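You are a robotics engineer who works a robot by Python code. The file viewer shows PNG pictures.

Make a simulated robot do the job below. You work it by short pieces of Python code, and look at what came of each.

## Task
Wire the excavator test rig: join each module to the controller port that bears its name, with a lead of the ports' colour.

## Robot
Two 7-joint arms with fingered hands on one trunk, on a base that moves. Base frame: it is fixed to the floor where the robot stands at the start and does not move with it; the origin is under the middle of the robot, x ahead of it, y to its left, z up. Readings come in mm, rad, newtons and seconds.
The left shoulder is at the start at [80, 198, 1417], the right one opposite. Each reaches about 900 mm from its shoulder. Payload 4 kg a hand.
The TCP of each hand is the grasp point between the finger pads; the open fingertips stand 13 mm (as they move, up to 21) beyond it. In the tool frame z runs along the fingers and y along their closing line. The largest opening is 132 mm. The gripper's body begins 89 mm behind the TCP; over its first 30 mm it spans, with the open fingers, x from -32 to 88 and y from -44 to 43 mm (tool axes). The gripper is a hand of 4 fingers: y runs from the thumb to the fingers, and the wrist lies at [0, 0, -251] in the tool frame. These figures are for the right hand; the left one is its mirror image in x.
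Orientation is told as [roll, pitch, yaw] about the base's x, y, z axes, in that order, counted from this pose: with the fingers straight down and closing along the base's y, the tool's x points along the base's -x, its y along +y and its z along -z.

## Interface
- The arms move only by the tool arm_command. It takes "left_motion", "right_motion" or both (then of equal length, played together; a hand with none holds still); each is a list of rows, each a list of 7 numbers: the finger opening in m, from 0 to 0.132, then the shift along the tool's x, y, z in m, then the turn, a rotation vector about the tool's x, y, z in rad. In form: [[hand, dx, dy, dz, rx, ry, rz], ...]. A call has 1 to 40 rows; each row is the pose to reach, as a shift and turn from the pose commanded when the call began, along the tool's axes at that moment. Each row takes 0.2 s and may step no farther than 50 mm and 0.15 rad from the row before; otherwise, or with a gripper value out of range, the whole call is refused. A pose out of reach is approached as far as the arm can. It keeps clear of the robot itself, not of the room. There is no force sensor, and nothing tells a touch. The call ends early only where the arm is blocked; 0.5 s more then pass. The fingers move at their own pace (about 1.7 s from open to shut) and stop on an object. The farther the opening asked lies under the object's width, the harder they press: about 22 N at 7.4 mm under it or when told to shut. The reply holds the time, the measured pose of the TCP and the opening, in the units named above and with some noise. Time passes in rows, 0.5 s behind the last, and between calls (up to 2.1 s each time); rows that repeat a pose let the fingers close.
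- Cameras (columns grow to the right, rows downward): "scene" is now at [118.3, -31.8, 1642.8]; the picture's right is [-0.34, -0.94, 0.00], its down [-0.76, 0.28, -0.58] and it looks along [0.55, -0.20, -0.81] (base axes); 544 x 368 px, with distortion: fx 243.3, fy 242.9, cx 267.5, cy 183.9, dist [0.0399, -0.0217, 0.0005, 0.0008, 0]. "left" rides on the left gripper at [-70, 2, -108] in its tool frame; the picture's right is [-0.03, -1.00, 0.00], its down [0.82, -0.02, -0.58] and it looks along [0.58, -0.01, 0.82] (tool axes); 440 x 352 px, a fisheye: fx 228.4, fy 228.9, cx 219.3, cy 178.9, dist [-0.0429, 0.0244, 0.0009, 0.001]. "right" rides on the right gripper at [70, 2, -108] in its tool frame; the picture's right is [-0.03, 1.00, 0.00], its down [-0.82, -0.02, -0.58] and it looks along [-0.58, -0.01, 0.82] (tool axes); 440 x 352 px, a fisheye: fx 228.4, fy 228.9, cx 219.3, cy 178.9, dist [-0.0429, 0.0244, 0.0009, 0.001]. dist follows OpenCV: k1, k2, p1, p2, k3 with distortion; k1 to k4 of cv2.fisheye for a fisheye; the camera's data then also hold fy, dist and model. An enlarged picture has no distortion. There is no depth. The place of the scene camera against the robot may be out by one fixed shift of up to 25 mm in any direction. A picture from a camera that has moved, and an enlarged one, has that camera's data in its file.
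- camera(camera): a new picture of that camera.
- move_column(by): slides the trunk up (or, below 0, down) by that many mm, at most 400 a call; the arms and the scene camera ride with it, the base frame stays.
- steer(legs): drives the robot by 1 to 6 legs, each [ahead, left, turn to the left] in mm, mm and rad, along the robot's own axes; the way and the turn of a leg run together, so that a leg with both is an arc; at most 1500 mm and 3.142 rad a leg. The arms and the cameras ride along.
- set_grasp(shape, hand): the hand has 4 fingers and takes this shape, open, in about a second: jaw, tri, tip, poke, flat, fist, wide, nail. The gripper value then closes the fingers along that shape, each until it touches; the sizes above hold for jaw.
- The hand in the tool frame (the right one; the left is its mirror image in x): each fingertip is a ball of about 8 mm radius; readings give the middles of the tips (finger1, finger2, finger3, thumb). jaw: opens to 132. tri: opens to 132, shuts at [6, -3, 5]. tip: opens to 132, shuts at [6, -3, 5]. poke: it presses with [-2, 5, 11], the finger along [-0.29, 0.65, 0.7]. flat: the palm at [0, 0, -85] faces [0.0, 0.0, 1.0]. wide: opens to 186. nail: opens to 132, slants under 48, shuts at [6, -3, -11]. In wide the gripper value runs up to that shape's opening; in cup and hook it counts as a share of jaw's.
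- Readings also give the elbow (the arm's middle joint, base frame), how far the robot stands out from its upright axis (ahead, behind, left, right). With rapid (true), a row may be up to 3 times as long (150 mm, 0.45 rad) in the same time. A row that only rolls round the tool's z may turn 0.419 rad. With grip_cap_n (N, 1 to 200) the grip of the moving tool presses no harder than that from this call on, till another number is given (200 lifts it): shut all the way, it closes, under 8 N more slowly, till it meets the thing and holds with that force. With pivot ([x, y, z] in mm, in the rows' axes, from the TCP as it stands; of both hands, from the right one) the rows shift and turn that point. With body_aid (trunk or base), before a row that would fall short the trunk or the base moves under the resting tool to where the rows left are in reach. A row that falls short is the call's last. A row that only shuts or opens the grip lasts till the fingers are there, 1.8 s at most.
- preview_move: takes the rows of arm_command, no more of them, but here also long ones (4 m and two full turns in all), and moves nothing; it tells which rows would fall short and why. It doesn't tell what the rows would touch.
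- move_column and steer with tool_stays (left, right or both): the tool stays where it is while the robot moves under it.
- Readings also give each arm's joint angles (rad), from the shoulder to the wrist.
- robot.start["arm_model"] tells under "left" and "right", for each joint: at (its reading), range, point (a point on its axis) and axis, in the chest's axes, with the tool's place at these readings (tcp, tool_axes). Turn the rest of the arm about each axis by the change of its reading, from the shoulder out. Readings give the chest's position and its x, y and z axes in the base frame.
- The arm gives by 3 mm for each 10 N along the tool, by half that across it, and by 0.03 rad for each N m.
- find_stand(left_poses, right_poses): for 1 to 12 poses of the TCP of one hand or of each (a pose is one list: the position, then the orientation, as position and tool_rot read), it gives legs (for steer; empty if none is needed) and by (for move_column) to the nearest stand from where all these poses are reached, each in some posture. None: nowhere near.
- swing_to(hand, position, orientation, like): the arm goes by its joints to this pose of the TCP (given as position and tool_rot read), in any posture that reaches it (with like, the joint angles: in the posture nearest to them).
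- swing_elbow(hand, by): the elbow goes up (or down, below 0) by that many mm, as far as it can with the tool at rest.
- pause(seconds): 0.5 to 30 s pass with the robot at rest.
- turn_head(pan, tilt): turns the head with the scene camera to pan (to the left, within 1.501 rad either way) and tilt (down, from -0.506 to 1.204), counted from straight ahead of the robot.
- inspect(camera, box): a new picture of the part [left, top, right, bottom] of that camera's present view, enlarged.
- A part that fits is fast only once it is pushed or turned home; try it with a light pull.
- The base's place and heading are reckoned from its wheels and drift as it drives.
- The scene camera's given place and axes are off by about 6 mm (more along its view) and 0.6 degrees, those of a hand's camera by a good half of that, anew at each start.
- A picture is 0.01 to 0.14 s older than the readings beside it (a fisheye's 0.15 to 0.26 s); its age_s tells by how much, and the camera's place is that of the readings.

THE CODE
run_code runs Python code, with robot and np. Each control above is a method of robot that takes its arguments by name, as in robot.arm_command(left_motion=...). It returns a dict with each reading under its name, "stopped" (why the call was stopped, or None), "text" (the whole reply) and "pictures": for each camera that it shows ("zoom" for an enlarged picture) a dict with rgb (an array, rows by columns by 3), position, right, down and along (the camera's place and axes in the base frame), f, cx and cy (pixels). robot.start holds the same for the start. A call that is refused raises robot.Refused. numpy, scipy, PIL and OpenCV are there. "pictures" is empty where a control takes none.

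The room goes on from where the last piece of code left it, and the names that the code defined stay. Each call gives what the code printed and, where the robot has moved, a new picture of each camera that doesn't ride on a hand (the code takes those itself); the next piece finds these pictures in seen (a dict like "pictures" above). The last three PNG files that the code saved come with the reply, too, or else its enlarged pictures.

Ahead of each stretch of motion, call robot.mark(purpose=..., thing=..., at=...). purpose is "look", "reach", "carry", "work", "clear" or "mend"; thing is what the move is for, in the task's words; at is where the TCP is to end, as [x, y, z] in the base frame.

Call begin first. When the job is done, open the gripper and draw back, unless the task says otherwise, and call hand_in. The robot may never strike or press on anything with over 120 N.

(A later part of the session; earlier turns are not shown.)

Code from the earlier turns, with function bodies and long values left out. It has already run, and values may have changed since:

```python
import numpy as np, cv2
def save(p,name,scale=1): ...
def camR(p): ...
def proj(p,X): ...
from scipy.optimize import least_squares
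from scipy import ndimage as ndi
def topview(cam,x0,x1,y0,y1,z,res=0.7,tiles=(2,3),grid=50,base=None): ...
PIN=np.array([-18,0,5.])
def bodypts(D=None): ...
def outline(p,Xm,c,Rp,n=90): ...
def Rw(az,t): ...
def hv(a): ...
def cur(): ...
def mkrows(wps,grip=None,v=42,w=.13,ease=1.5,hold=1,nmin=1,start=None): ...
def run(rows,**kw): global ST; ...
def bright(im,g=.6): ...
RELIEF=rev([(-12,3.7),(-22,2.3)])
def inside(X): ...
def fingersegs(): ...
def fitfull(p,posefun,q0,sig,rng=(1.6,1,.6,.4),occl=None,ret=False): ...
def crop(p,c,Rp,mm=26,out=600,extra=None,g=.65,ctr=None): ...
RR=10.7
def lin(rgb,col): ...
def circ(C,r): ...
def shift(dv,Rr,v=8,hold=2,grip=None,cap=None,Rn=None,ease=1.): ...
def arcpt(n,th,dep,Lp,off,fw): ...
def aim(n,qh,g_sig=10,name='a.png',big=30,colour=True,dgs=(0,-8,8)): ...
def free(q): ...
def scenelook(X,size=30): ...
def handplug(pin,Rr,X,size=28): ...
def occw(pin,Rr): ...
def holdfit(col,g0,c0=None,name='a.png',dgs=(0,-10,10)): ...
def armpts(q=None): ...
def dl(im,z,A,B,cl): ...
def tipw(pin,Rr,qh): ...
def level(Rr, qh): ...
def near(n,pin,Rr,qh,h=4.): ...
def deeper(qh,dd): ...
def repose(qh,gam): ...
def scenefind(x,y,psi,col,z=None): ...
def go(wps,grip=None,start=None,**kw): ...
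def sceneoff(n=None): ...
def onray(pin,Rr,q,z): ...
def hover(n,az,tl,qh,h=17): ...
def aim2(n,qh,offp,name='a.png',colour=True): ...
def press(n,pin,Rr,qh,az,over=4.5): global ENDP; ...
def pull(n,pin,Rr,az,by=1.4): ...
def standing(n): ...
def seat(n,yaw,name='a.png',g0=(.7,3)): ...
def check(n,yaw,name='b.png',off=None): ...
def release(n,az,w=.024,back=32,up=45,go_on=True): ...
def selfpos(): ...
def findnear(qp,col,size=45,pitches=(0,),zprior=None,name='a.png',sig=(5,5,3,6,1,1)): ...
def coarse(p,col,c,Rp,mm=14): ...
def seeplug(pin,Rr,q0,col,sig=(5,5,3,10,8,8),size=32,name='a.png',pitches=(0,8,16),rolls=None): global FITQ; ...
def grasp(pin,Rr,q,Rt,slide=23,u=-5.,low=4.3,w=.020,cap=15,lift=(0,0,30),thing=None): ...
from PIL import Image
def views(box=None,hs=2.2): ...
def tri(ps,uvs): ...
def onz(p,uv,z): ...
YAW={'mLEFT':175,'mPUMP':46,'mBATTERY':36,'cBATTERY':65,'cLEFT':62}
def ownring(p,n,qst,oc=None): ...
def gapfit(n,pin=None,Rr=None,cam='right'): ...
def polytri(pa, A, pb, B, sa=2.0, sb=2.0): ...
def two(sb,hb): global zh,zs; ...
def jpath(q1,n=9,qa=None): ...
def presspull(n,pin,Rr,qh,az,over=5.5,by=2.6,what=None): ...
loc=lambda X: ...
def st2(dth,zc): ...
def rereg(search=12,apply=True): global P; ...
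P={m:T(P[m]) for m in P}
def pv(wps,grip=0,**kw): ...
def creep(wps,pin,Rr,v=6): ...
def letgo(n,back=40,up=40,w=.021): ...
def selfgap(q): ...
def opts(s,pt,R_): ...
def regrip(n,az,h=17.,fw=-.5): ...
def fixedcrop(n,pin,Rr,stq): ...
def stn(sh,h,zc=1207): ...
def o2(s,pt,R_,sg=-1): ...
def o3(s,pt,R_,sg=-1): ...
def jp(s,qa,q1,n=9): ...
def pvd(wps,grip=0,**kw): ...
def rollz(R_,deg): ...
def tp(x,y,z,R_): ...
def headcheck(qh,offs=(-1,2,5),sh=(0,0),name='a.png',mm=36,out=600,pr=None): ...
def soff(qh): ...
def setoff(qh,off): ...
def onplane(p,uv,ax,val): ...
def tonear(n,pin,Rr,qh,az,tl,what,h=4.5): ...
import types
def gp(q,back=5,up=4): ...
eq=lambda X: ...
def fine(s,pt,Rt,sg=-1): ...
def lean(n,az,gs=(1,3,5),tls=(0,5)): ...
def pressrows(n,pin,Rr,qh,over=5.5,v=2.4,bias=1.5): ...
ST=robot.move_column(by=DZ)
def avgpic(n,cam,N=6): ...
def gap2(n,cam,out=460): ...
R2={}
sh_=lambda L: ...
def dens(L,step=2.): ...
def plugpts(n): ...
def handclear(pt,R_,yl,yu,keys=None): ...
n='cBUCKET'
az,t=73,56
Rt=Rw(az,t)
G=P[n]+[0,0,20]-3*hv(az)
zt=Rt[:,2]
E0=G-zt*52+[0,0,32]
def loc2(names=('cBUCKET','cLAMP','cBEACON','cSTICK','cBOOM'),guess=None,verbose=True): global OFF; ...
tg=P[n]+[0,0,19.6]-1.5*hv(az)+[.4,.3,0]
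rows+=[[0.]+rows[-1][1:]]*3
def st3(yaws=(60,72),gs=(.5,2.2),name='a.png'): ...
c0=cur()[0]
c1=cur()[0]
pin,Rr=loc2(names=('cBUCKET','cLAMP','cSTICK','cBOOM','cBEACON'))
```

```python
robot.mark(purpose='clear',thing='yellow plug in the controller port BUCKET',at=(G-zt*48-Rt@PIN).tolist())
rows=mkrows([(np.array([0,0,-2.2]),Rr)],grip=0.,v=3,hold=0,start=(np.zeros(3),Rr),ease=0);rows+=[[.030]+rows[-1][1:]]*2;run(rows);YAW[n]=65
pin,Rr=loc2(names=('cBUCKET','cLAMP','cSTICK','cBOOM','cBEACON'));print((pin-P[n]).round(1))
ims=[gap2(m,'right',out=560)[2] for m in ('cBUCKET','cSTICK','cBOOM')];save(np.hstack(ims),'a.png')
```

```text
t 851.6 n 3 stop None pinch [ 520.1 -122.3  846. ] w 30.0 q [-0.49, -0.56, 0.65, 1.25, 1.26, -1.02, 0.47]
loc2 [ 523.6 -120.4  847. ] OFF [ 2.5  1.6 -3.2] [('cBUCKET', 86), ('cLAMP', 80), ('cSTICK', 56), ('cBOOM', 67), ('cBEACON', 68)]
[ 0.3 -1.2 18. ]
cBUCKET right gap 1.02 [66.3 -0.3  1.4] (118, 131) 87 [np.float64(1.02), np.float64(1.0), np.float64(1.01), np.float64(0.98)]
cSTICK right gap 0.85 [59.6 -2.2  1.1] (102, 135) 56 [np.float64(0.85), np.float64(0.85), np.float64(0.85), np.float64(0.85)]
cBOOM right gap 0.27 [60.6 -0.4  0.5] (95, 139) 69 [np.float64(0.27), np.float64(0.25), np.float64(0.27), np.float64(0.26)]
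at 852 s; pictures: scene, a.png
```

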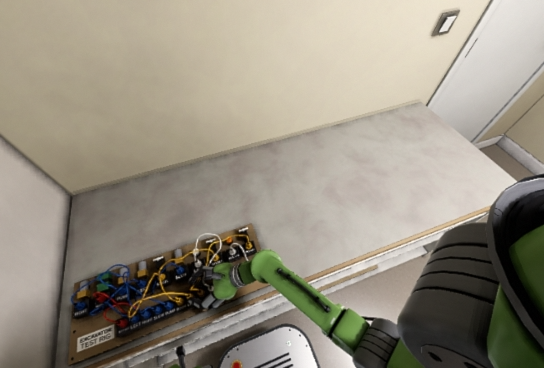

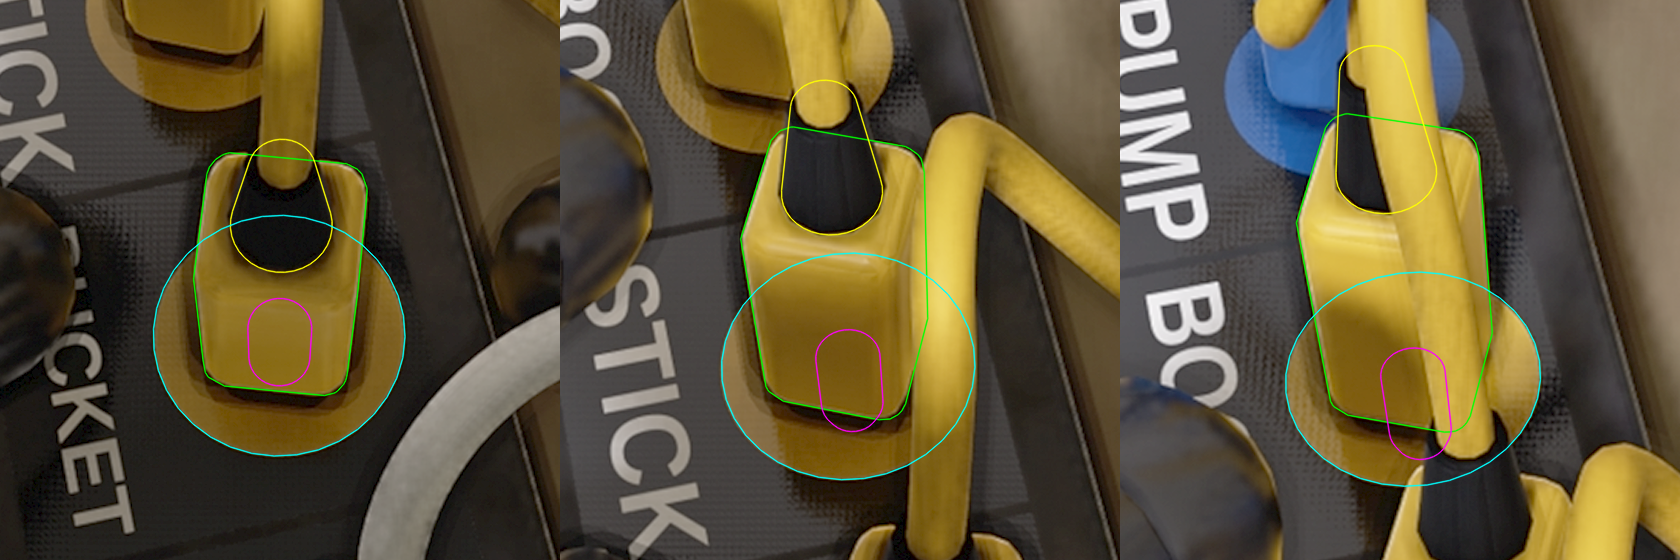

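```python
W=[(G-zt*16+[0,0,.5],Rt),(G-zt*34,Rt),(G-zt*49+[0,0,1],Rt),(G-zt*52+[0,0,14],Rt),(E0,Rt)]
go(W,.030,start=(pin,Rr),v=13,w=.05,hold=1)
pin,Rr=loc2()
ims=[gap2(m,'right',out=400)[2] for m in ('cBUCKET','cSTICK','cBOOM','cPUMP','cLAMP','cBEACON')];save(np.vstack([np.hstack(ims[:3]),np.hstack(ims[3:])]),'a.png')
views([150,235,270,320],2)
```

```text
t 853.8 n 10 stop None pinch [ 506.1 -166.   911.9] w 29.6 q [-0.34, -0.78, 0.79, 1.47, 1.3, -1.28, 0.6]
loc2 [ 509.3 -163.8  909.9] OFF [ 2.9  1.5 -4.9] [('cBUCKET', 67), ('cLAMP', 87), ('cBEACON', 81), ('cSTICK', 60), ('cBOOM', 67)]
cBUCKET right gap 0.83 [65.2 -0.7  1.4] (124, 135) 66 [np.float64(0.83), np.float64(0.82), np.float64(0.84), np.float64(0.84)]
cSTICK right gap 0.89 [60.6 -2.1  1. ] (109, 137) 61 [np.float64(0.89), np.float64(0.9), np.float64(0.91), np.float64(0.86)]
cBOOM right gap 0.27 [59.9 -0.5  0.6] (101, 141) 67 [np.float64(0.27), np.float64(0.24), np.float64(0.29), np.float64(0.25)]
cPUMP right gap 1.27 [64.7 -2.2  2.1] (92, 145) 41 [np.float64(2.49), np.float64(1.21), np.float64(1.27), np.float64(1.24)]
cLAMP right gap 0.66 [58.8 -0.2 -0.4] (122, 131) 88 [np.float64(0.61), np.float64(0.66), np.float64(0.63), np.float64(0.66)]
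cBEACON right gap 2.09 [56.5  2.4 -2.8] (109, 137) 81 [np.float64(2.12), np.float64(-4.37), np.float64(2.09), np.float64(-4.4)]
at 854 s; pictures: scene, a.png, z.png, h.png
```

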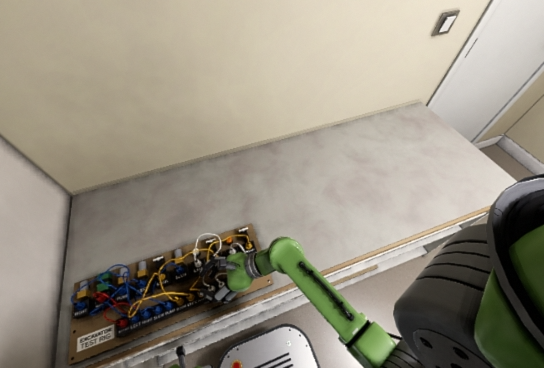

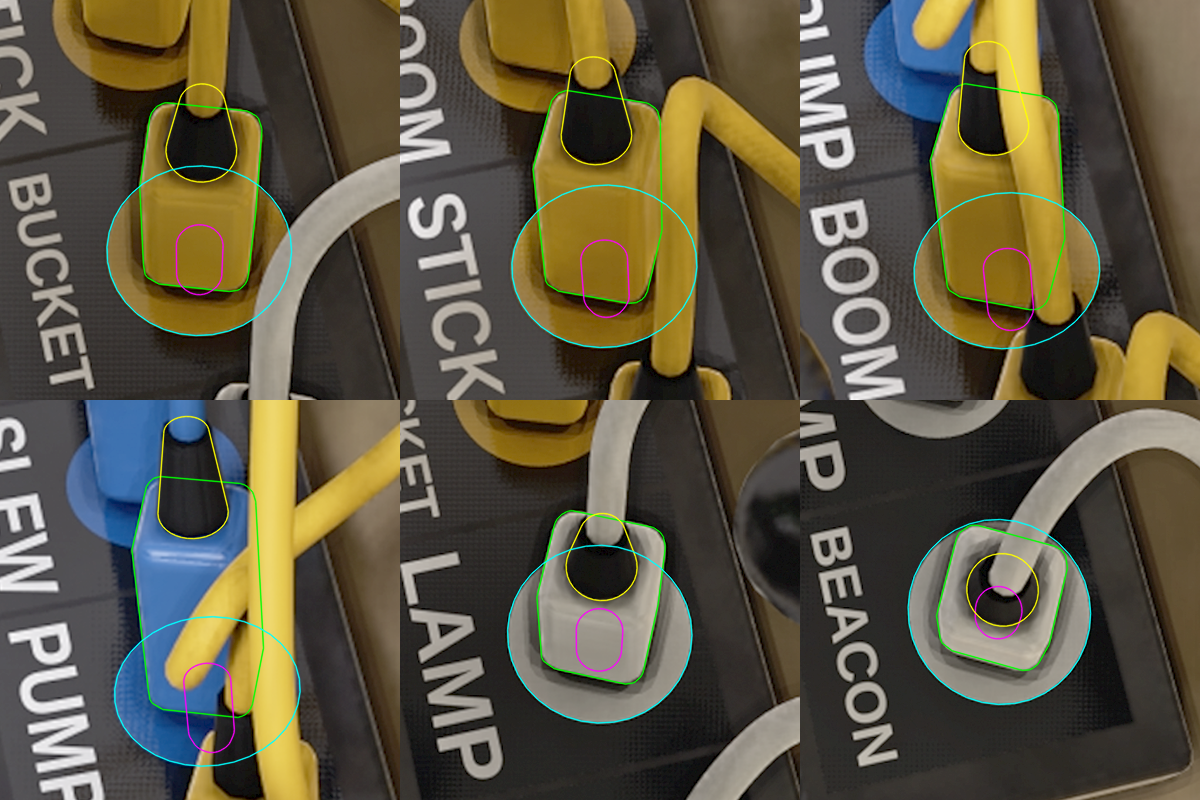

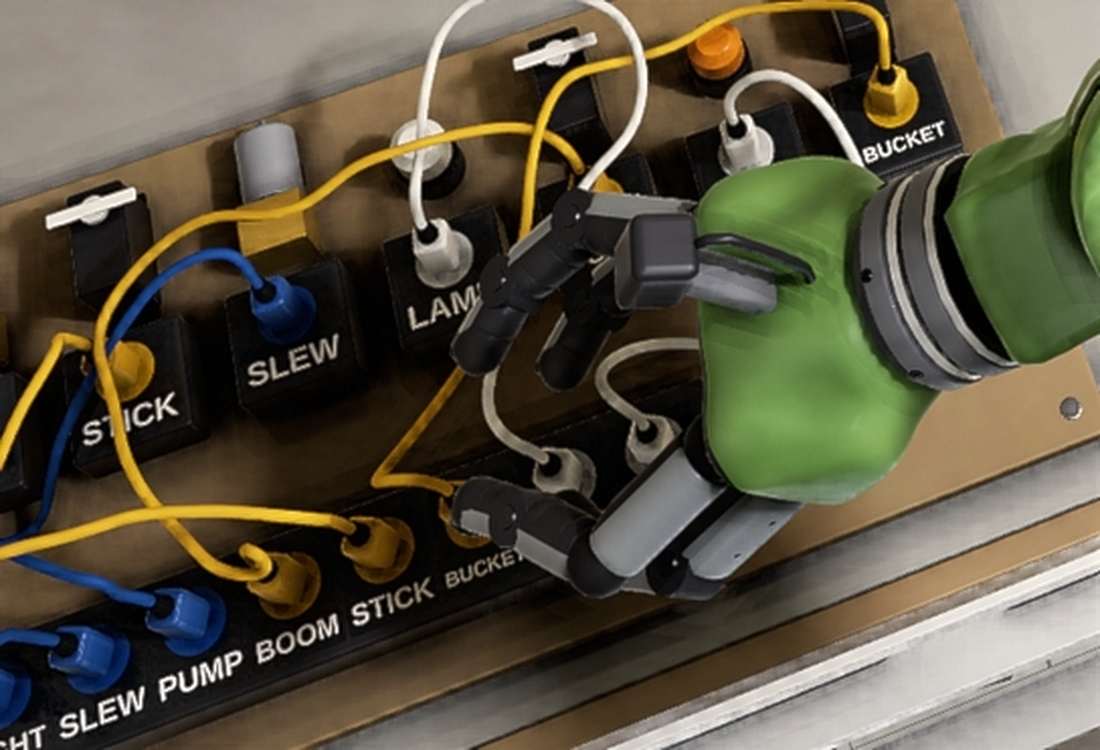

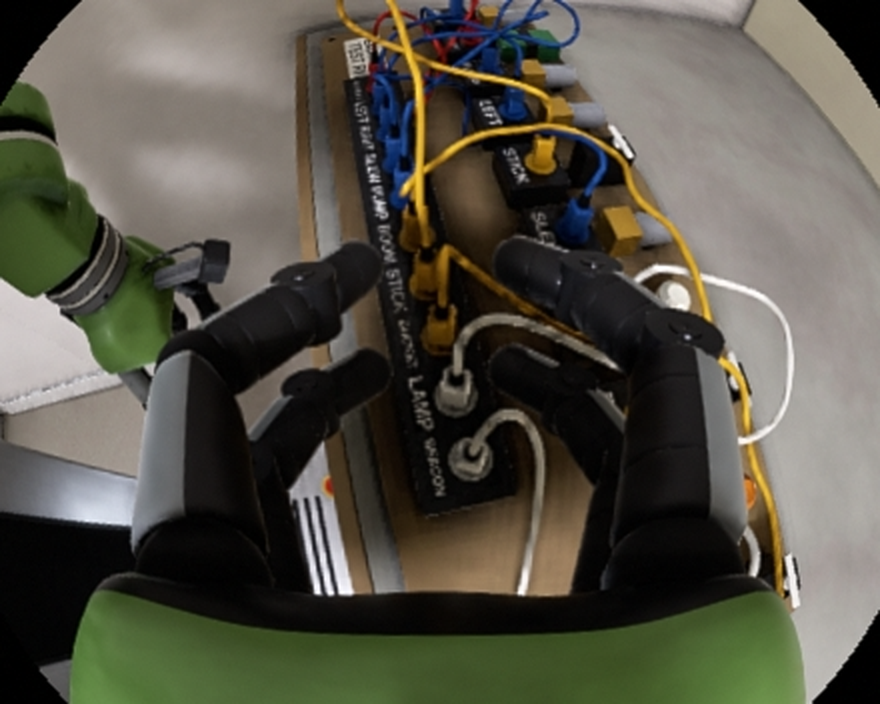

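```python
ims=[gap2(m,'scene',out=400)[2] for m in ('cBEACON','cLAMP','cSTICK','cBOOM','cPUMP','cSLEW','cRIGHT','cLEFT')];save(np.vstack([np.hstack(ims[:4]),np.hstack(ims[4:])]),'a.png')
z=robot.inspect(camera='right',box=[210,190,270,250])['pictures']['zoom'];save(bright(cv2.resize(np.asarray(z['rgb']),(880,880),interpolation=cv2.INTER_CUBIC),.5),'b.png')
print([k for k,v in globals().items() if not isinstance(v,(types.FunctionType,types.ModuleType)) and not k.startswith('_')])
```

```text
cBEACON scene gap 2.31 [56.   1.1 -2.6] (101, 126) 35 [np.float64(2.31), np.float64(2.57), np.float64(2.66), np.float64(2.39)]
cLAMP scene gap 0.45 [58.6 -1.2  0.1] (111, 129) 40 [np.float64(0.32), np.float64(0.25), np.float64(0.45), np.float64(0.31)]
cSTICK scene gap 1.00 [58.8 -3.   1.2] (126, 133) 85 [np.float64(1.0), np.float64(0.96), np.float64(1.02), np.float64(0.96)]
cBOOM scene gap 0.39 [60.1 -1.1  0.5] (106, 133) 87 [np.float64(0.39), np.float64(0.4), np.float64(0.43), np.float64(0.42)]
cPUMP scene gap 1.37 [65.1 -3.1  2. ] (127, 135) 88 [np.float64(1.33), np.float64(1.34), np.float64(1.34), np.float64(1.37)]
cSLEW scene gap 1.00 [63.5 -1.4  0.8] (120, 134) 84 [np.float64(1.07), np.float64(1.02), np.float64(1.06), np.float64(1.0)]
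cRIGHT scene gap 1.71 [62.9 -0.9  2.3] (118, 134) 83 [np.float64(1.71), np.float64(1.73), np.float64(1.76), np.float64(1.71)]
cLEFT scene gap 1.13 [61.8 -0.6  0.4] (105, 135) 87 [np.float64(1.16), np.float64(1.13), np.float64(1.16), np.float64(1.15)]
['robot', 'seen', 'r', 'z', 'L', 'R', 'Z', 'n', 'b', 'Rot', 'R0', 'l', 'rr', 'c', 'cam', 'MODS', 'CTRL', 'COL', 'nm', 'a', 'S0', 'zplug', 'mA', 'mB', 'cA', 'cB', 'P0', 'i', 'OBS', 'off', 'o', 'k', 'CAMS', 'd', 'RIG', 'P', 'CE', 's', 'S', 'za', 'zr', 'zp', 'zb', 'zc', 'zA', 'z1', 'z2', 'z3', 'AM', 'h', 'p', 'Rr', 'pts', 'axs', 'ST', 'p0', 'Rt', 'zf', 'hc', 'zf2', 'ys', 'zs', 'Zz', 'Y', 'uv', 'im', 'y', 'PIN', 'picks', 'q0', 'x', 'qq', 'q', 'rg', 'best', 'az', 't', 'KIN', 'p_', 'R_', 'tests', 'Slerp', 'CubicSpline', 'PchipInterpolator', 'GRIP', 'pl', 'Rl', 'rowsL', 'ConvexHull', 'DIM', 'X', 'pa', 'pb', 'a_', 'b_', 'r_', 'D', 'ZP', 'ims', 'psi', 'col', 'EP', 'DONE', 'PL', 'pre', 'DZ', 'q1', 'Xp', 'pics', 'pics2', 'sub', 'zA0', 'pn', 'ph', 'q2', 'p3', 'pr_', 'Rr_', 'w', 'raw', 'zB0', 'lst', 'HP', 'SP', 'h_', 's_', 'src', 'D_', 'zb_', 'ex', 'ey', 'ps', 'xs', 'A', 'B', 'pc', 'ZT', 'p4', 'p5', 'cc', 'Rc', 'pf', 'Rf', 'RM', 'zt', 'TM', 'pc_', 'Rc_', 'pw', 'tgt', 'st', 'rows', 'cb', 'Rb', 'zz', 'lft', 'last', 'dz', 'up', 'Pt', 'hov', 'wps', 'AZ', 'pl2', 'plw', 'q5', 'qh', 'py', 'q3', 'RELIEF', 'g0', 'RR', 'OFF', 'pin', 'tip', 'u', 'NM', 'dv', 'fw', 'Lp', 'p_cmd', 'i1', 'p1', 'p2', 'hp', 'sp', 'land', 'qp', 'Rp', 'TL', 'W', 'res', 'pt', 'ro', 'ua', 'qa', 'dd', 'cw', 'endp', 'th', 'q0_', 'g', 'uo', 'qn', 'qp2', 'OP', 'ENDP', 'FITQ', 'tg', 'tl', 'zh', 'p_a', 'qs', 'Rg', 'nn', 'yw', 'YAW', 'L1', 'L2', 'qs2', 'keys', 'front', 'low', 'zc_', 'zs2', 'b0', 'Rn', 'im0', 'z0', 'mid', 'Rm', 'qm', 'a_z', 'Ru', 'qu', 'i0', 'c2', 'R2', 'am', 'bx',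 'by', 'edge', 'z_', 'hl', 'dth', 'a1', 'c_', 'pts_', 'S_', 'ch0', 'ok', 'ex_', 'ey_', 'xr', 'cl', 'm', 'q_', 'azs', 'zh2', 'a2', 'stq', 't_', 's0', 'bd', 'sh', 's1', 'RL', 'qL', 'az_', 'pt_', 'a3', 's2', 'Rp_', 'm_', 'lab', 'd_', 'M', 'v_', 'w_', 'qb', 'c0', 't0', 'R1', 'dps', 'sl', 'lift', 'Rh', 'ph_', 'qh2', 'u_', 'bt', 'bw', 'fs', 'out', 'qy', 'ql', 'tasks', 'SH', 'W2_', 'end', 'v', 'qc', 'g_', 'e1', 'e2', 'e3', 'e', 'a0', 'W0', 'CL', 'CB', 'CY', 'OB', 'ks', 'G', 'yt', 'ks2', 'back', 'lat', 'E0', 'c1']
at 854 s; pictures: a.png, b.png
```

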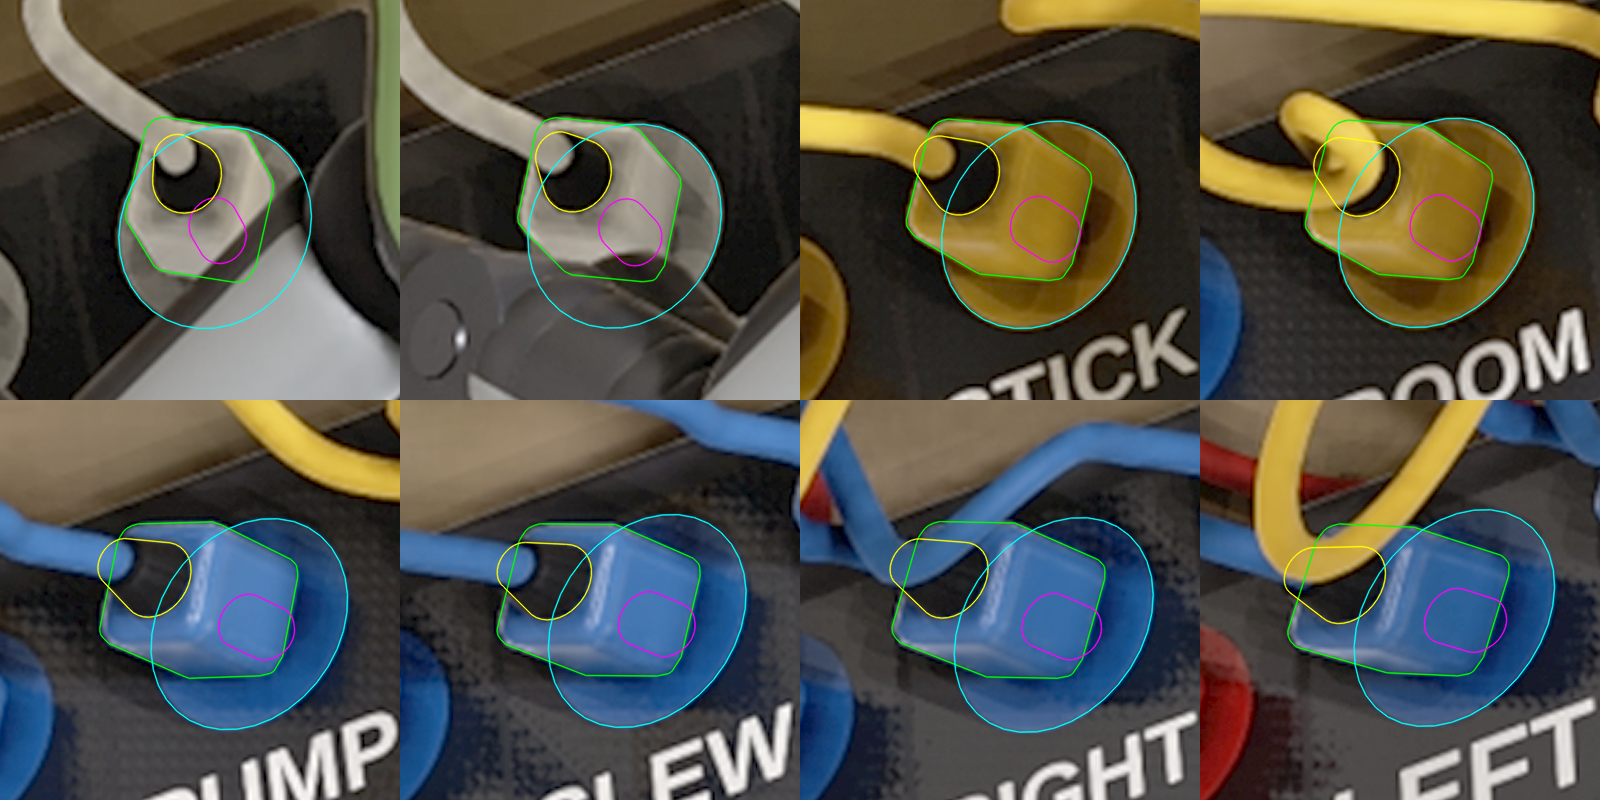

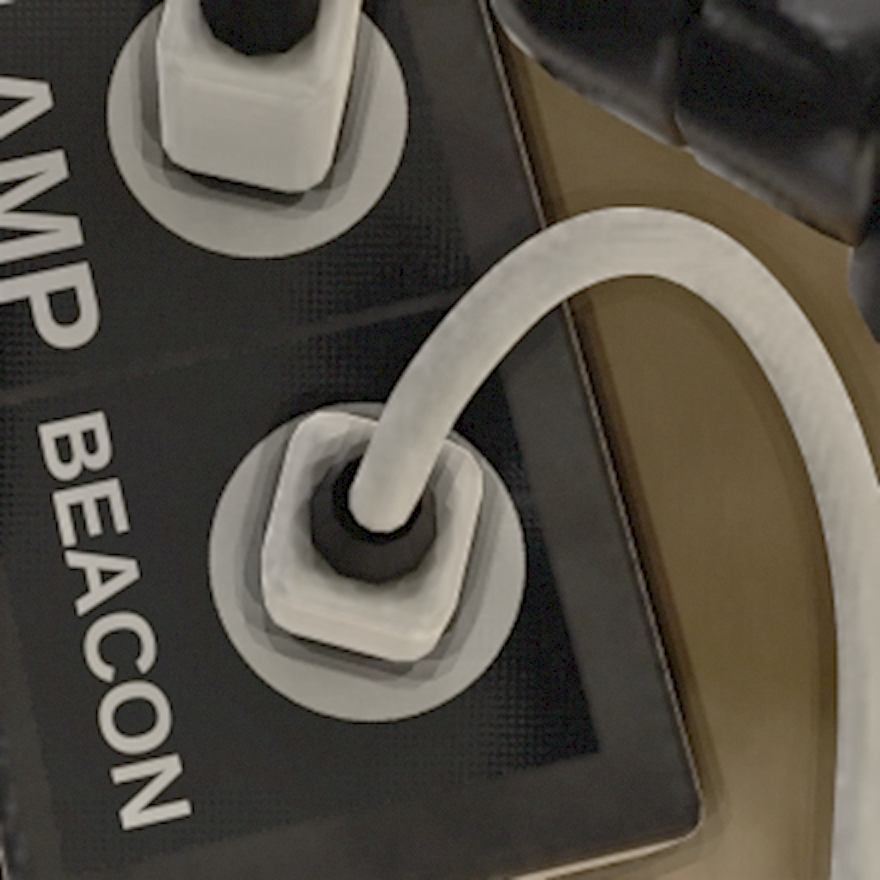

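```python
import os,glob
print(os.getcwd());F=sorted(glob.glob('*.png'));print(len(F),F[:8],F[-25:])
im=Image.open([f_ for f_ in F if 'zoom' in f_][-1]) if any('zoom' in f_ for f_ in F) else None
if im:print(im.size,im.info)
```

```text
/workdir/runs/start0
10 ['a.png', 'b.png', 'c.png', 'c0.png', 'h.png', 'l.png', 'r.png', 's.png'] ['a.png', 'b.png', 'c.png', 'c0.png', 'h.png', 'l.png', 'r.png', 's.png', 't.png', 'z.png']
at 854 s; pictures: none, as the robot has not moved
```

```python
n='cBEACON';az=57;YAW[n]=56;Rt=Rw(az,80);zt=Rt[:,2];G=P[n]+[0,0,19.5]-2.0*hv(az)
pin,Rr=loc2()
W=[(G-zt*30+[0,0,48],Rw(61,72)),(G-zt*30+[0,0,10],Rt),(G-zt*20+[0,0,1],Rt),(G,Rt)]
assert pvd(W,.024,v=16,w=.08,start=(pin,Rr))
robot.mark(purpose='mend',thing='white plug in the controller port BEACON',at=(G-Rt@PIN).tolist())
go(W[:3],.024,start=(pin,Rr),v=18,w=.08,hold=1)
pin,Rr=loc2(names=('cBEACON','cLAMP','cBUCKET','cSTICK','mSLEW','mLAMP'))
ims=[gap2(m,'right',out=460)[2] for m in ('cBEACON','cLAMP','cBUCKET')];save(np.hstack(ims),'a.png')
views(None,2)
```

```text
loc2 [ 509.3 -163.8  909.9] OFF [ 2.9  1.5 -4.9] [('cBUCKET', 67), ('cLAMP', 89), ('cBEACON', 81), ('cSTICK', 59), ('cBOOM', 68)]
12 ok
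t 856.1 n 10 stop None pinch [ 502.9 -205.5  852.8] w 24.2 q [-0.09, -0.63, 0.4, 1.24, 2.04, -1.18, -0.22]
loc2 [ 504.2 -203.5  853.5] OFF [ 2.9  0.5 -2.1] [('cBEACON', 82), ('cLAMP', 57), ('mSLEW', 71)]
cBEACON right gap 0.70 [56.8  2.1 -2.7] (111, 143) 88 [np.float64(0.7), np.float64(0.6), np.float64(0.61), np.float64(0.58)]
cLAMP right gap 0.73 [58.6  0.4 -0.9] (94, 126) 56 [np.float64(0.73), np.float64(0.71), np.float64(0.73), np.float64(0.7)]
cBUCKET right gap 2.57 [64.6  4.  -0.2] (48, 66) 13 [np.float64(2.57), np.float64(2.54), np.float64(2.56), np.float64(2.59)]
at 856 s; pictures: scene, a.png, h.png
```

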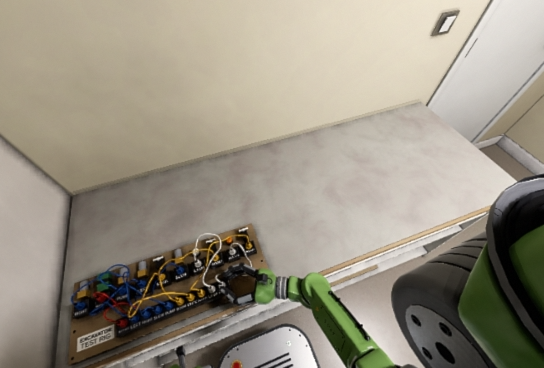

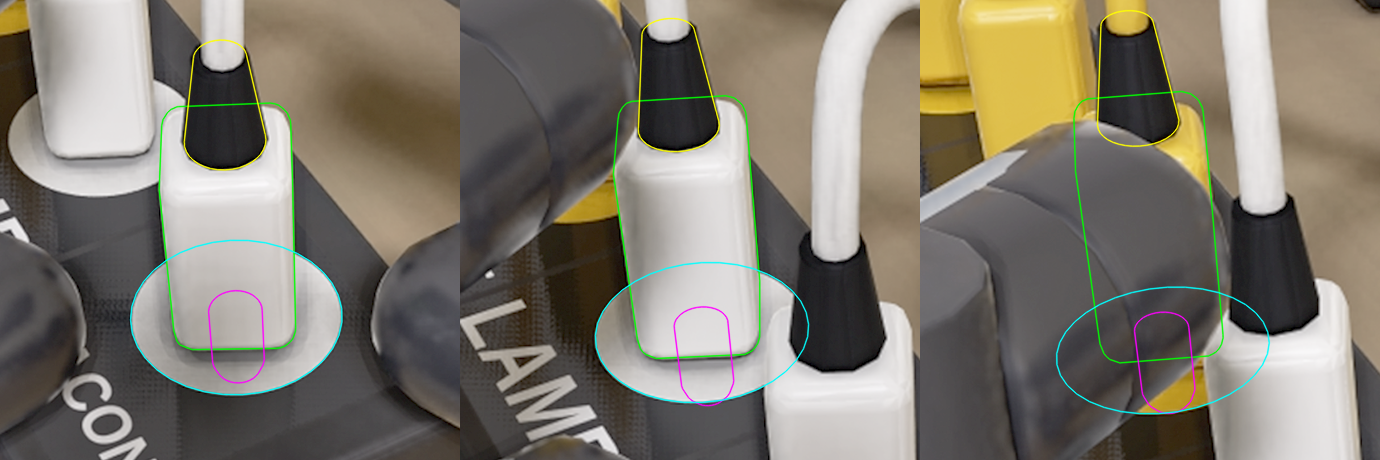

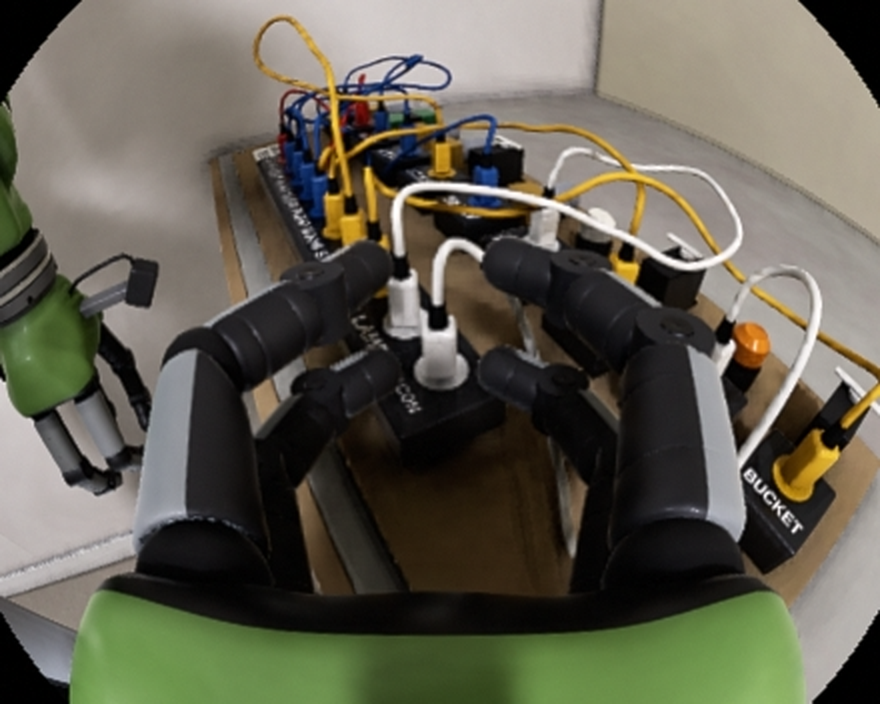

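```python
def standing6(n):
    def f6(q):
        c,R_=standing(n)(q[:4]);return c+[q[4],q[5],0],R_
    return f6
def edgepts(p,c,Rp,rg_,occl):
    f_=np.log(np.asarray(p['rgb']).astype(np.float32)+25);ch=[ndi.gaussian_filter(f_[...,i],.7) for i in range(3)];X3=[];nr=[]
    for Xm,k_ in [(bodypts(),90),(RELIEF,60)]:
        a,b=outline(p,Xm,c,Rp,k_);X3.append(a);nr.append(b)
    X3=np.concatenate(X3);nr=np.concatenate(nr);cam=Rp.T@(p['position']-c);v=cam-X3;v/=np.linalg.norm(v,axis=1)[:,None]
    vis=~inside(X3[:,None]+v[:,None]*np.arange(.3,30,.4)[None,:,None]).any(1)
    if occl:vis&=~occl(X3@Rp.T+c)
    X3=X3[vis];nr=nr[vis];uv=proj(p,X3@Rp.T+c);k=p['f']/((c-p['position'])@camR(p)[:,2])
    ts=np.arange(-rg_*k-1.5,rg_*k+1.51,.2);pp=uv[:,None]+ts[None,:,None]*nr[:,None]
    g=np.sqrt(sum(np.gradient(ndi.map_coordinates(c_,[pp[...,1],pp[...,0]],order=1,mode='nearest'),axis=1)**2 for c_ in ch))*5
    j=(np.sqrt(g)*np.exp(-.5*(ts/(rg_*k+1.5))**2)).argmax(1);ok=(g[np.arange(len(j)),j]>.06)&(j>0)&(j<len(ts)-1)
    return X3[ok],nr[ok],(uv+ts[j][:,None]*nr)[ok],k
def joint(n,views_,q0):
    q=np.r_[q0[:4],0,0.];q00=q.copy();F6=standing6(n);sig=np.array([3,5,4,4,1,1.])
    for rg_ in (1.,.7,.5,.4):
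        E=[(p,)+edgepts(p,*F6(q),rg_,oc) for p,oc in views_]
        def res(q,raw=False):
            c,Rp=F6(q);r=np.concatenate([((proj(p,X@Rp.T+c)-m)*nr).sum(1)/k for p,X,nr,m,k in E])
            return r if raw else np.r_[np.sign(r)*np.sqrt(np.log1p((r/max(.12,rg_/4))**2)),(q-q00)/sig]
        q=least_squares(res,q,x_scale=sig,max_nfev=30).x
    r=res(q,True);print(n,'joint gap %.2f yaw %.1f tilt'%(q[0],q[1]),q[2:4].round(1),'shift',q[4:].round(2),(abs(r)<.2).sum(),len(r));return q
print('cBUCKET before',end=' ');joint('cBUCKET',[(R2['cBUCKET','right'][0],None),(R2['cBUCKET','scene'][0],None)],R2['cBUCKET','right'][1])
pa,qa_,ia=gap2('cBEACON','right',out=500);pb,qb_,ib=gap2('cBEACON','scene',out=500)
qj=joint('cBEACON',[(pa,occw(pin,Rr)),(pb,None)],qa_)
save(np.hstack([crop(p_,*standing6('cBEACON')(qj),mm=22,out=600,g=.55,extra=[circ(P['cBEACON'],RR)]) for p_ in (pa,pb)]),'a.png')
```

```text
cBUCKET before cBUCKET joint gap 0.99 yaw 59.1 tilt [-2.2  2.1] shift [0.2  0.27] 240 260
cBEACON right gap 0.69 [56.8  2.1 -2.7] (111, 143) 88 [np.float64(0.69), np.float64(0.6), np.float64(0.61), np.float64(0.59)]
cBEACON scene gap 1.24 [56.2  1.2 -2.2] (99, 126) 48 [np.float64(1.24), np.float64(1.42), np.float64(1.36), np.float64(1.4)]
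cBEACON joint gap 0.20 yaw 55.7 tilt [ 1.5 -2.2] shift [0.14 0.18] 195 238
at 856 s; pictures: a.png
```

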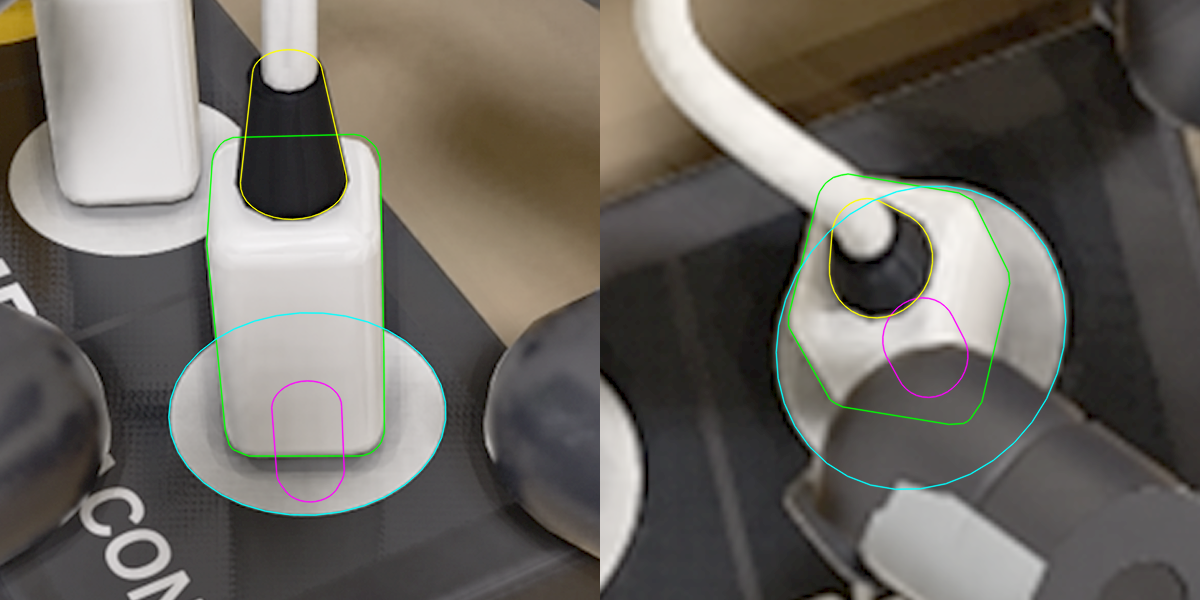

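```python
c_,Rp_=standing6(n)(qj);G=c_-7*Rp_[:,0]-1.5*hv(az);print((G-P[n]).round(1))
rows=mkrows([(G,Rt)],grip=.024,v=8,w=.05,hold=2,start=(pin,Rr),ease=1);run(rows)
pin,Rr=loc2(names=('cBEACON','cLAMP','mSLEW','mLAMP','mBOOM','mBEACON'));print((pin-G).round(1),((pin-G)@Rr).round(1))
p_,q_,im=gap2('cBEACON','right',out=600);save(im,'a.png')
```

```text
[-1.5 -1.7 19.2]
t 857.4 n 6 stop None pinch [ 514.7 -181.8  848.8] w 24.2 q [-0.24, -0.57, 0.37, 1.2, 2.12, -1.03, -0.32]
loc2 [ 516.4 -181.8  847.8] OFF [ 2.8  0.9 -2.1] [('cBEACON', 83), ('cLAMP', 28), ('mSLEW', 76), ('mBEACON', 33)]
[ 0.9  3.1 -0.4] [ 0.1 -1.   3.1]
cBEACON right gap 0.65 [56.4  2.2 -2.8] (105, 140) 80 [np.float64(0.65), np.float64(0.64), np.float64(0.66), np.float64(0.66)]
at 857 s; pictures: scene, a.png
```

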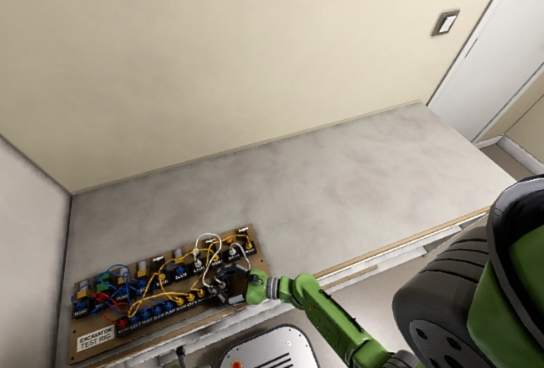

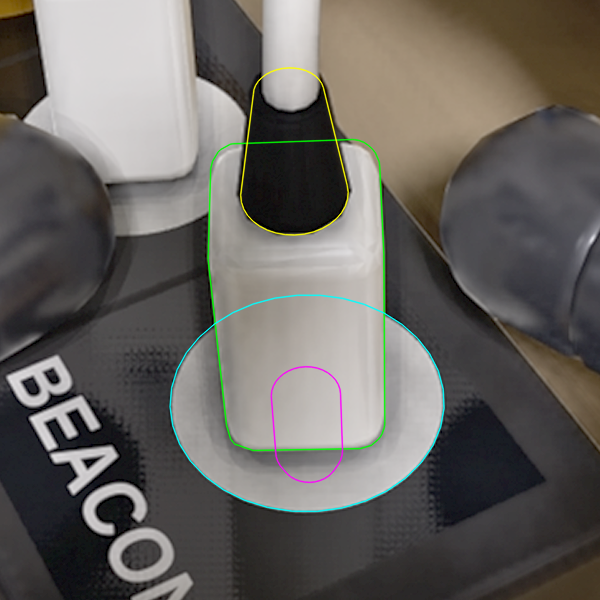

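```python
rows=mkrows([(G,Rr)],grip=.019,v=3,hold=0,start=(pin,Rr),ease=0);rows+=[[0.]+rows[-1][1:]]*3;run(rows,grip_cap_n=15);print(ST['right_fingertips'])
def meas(names=None):
    global pin,Rr
    pin,Rr=loc2(names=names or (n,'cLAMP','mSLEW','mLAMP','mBOOM','mBEACON'),verbose=False);print('pinch-port',(pin-P[n]).round(1),'cur',cur()[0].round(1),ST['right_fingertips'][1:3])
    p_,q_,im=gap2(n,'right',out=600);return im
im0=meas();save(im0,'a.png')
```

```text
t 859.8 n 5 stop None pinch [ 514.1 -185.9  849. ] w 0.1 q [-0.22, -0.57, 0.37, 1.21, 2.1, -1.05, -0.31]
[[17.9, 4.7, 6.0], [-18.1, 10.9, 5.7], [-17.4, -10.5, 3.5], [17.3, -5.5, 6.2]]
pinch-port [-1.6 -2.2 19.5] cur [ 514.1 -185.9  849. ] [[-18.1, 10.9, 5.7], [-17.4, -10.5, 3.5]]
cBEACON right gap 0.76 [56.6  0.2 -0.6] (66, 100) 68 [np.float64(0.74), np.float64(0.69), np.float64(0.76), np.float64(0.71)]
at 860 s; pictures: scene, a.png
```

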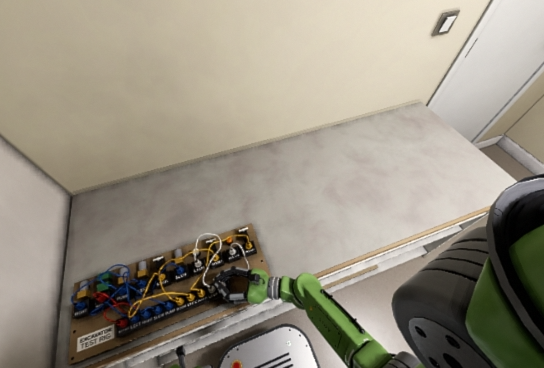

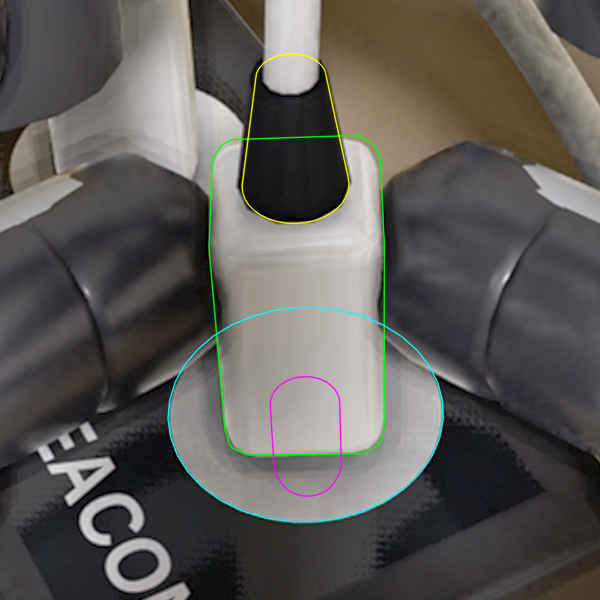

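```python
robot.mark(purpose='work',thing='white plug in the controller port BEACON',at=(pin-Rr@PIN).tolist())
shift([0,0,2.2],Rr,v=1.2,ease=0)
im1=meas();save(np.hstack([im0,im1]),'a.png')
```

```text
t 860.8 n 4 stop None pinch [ 513.  -187.3  850.4] w 0.1 q [-0.21, -0.58, 0.37, 1.21, 2.1, -1.06, -0.3]
pinch-port [-1.8 -2.7 19.8] cur [ 513.  -187.3  850.4] [[-18.1, 10.9, 5.7], [-17.4, -10.5, 3.5]]
cBEACON right gap 0.75 [56.8  1.6 -1.3] (61, 93) 65 [np.float64(0.7), np.float64(0.66), np.float64(0.7), np.float64(0.75)]
at 861 s; pictures: scene, a.png
```

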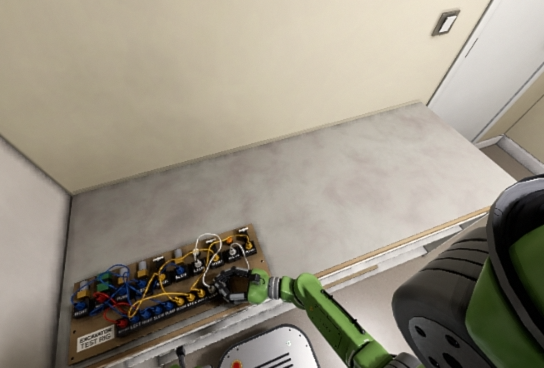

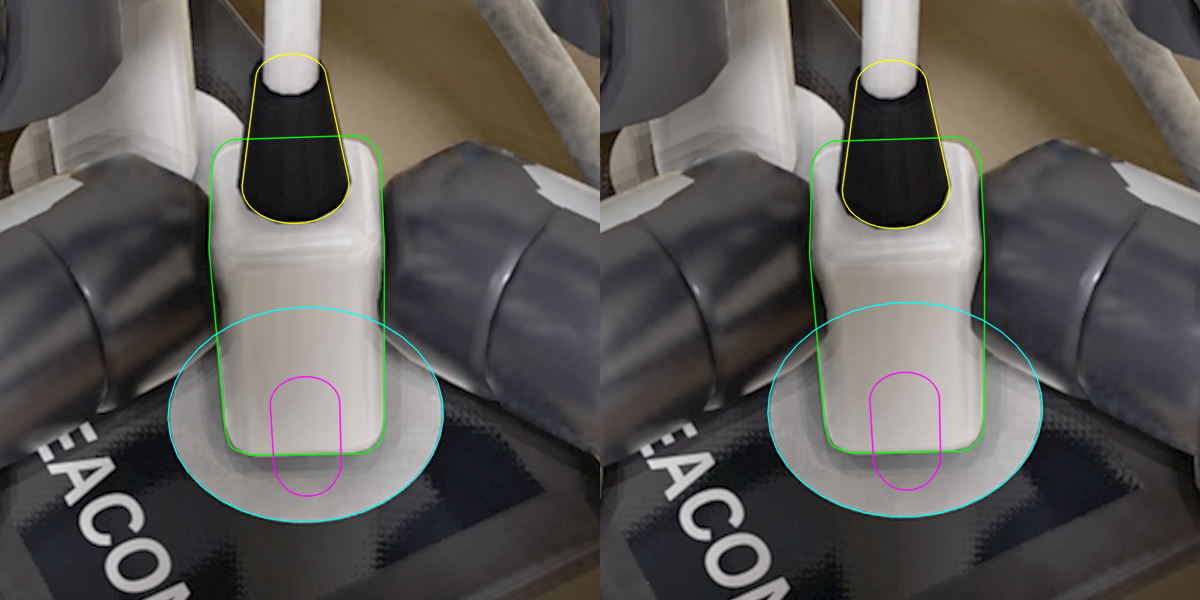

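```python
Z0=np.zeros(3)
rows=mkrows([(np.array([.4,.6,-6.2]),Rr)],grip=0.,v=2.2,hold=1,start=(Z0,Rr),ease=0)
rows+=mkrows([(np.array([.4,.6,-2.4]),Rr)],grip=0.,v=10,hold=1,start=(Z0,Rr),ease=0)[-2:]
print(np.round(np.array(rows)[:,:4]*1000,1));run(rows,grip_cap_n=22)
im0=meas()
p,Rc_=cur();zt=Rc_[:,2];e=p-zt*28+[0,0,10]
robot.mark(purpose='clear',thing='white plug in the controller port BEACON',at=(e-Rc_@PIN).tolist())
run([[.024,0,0,0,0,0,0]]*2+mkrows([(p-zt*17+[0,0,3],Rc_),(e,Rc_)],grip=.024,v=18,hold=0,ease=1))
im1=meas(('cBEACON','cLAMP','cBUCKET','mSLEW','mLAMP'));save(np.hstack([im0,im1]),'a.png');views(None,2)
```

```text
[[ 0.  -2.   0.   0.6]
 [ 0.  -4.   0.   1.2]
 [ 0.  -6.   0.   1.8]
 [ 0.  -6.   0.   1.8]
 [ 0.  -2.2  0.   1.1]
 [ 0.  -2.2  0.   1.1]]
t 862.3 n 6 stop None pinch [ 515.3 -186.9  849.6] w 0.1 q [-0.21, -0.57, 0.37, 1.21, 2.1, -1.06, -0.3]
pinch-port [-0.9 -2.6 19.3] cur [ 515.3 -186.9  849.6] [[-18.6, 10.7, 3.9], [-17.4, -10.5, 3.5]]
cBEACON right gap 0.19 [57.1  1.7 -0.1] (67, 93) 63 [np.float64(0.19), np.float64(0.19), np.float64(0.19), np.float64(0.22)]
t 864.4 n 5 stop None pinch [ 498.7 -210.6  862.1] w 25.2 q [-0.05, -0.66, 0.41, 1.28, 2.03, -1.22, -0.19]
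pinch-port [-16.3 -24.8  31.9] cur [ 498.7 -210.6  862.1] [[-17.9, 20.6, 4.9], [-17.7, -20.8, 5.1]]
cBEACON right gap 0.47 [57.1  1.9 -1. ] (108, 144) 75 [np.float64(0.52), np.float64(0.49), np.float64(0.52), np.float64(0.47)]
at 864 s; pictures: scene, a.png, h.png
```

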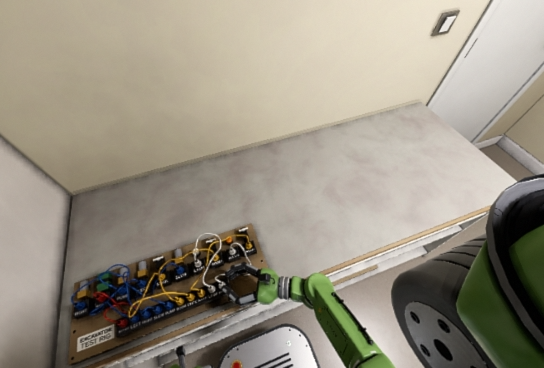

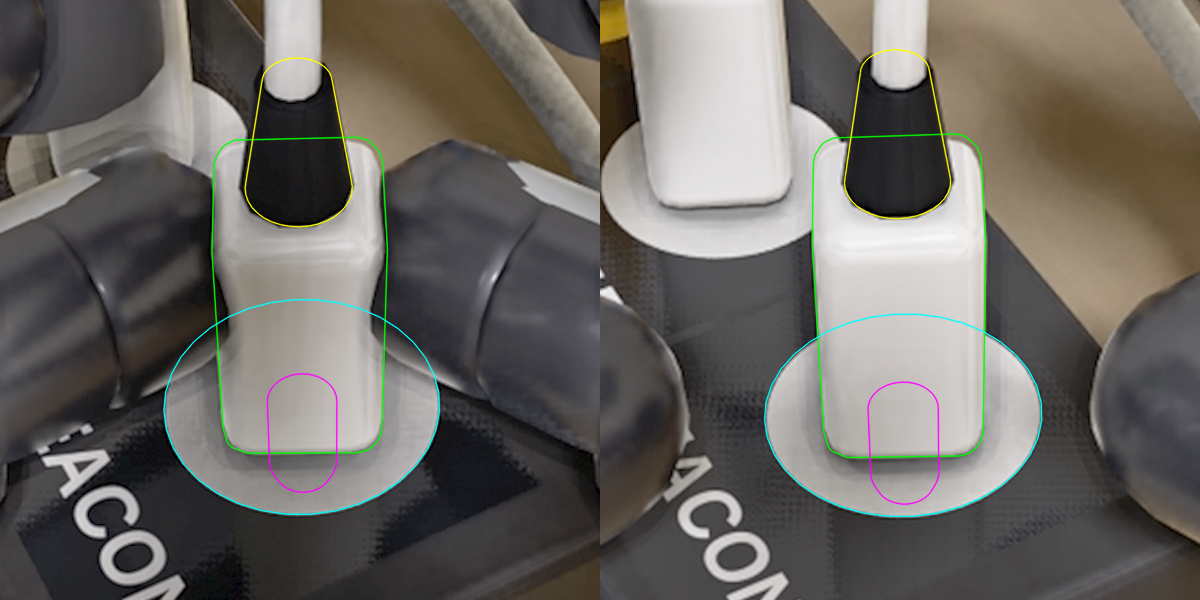

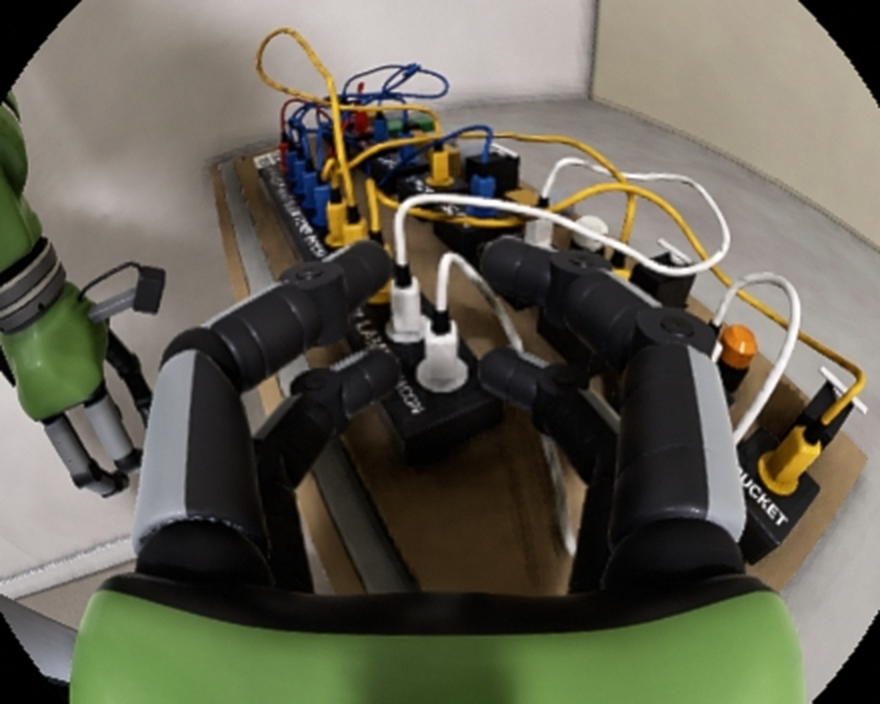

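```python
p,Rc_=cur();Re=Rw(58,72);e=np.array([505,-200,985.])
rows=mkrows([(p+[0,0,55],Rc_),(e,Re)],grip=.025,v=26,w=.08,hold=2)
for i,r in enumerate(rows):
    if i>=3:r[0]=min(.10,.025+.018*(i-2))
t=robot.preview_move(right_motion=rows)['text'];print(t[:160]);assert 'every row' in t
robot.mark(purpose='clear',thing='excavator test rig',at=(e-Re@PIN).tolist())
run(rows)
pin,Rr=loc2(names=('cBEACON','cLAMP','cBUCKET','cSTICK','cBOOM','mSLEW','mLAMP','mBOOM'))
im,out,xs,ys=topview('scene',470,760,-360,310,850,res=.36,tiles=(2,5),grid=0);Image.fromarray(bright(out,.75)).save('a.png')
views(None,2)
```

```text
every row is in reach
right fingertips at the last pose, as now bent (base frame): [[528.0, -201.0, 1020.0], [522.0, -210.0, 986.0], [488.0, -189.0, 986.0], [49
t 867.2 n 9 stop None pinch [ 505.4 -199.9  984.9] w 100.3 q [-0.18, -0.99, 0.71, 1.74, 1.55, -1.08, 0.39]
loc2 [ 506.8 -198.4  985.8] OFF [ 3.3  1.6 -2.9] [('cBEACON', 89), ('cLAMP', 90), ('cBUCKET', 65), ('cSTICK', 50), ('cBOOM', 52), ('mSLEW', 85), ('mLAMP', 59), ('mBOOM', 85)]
at 867 s; pictures: scene, a.png, h.png
```

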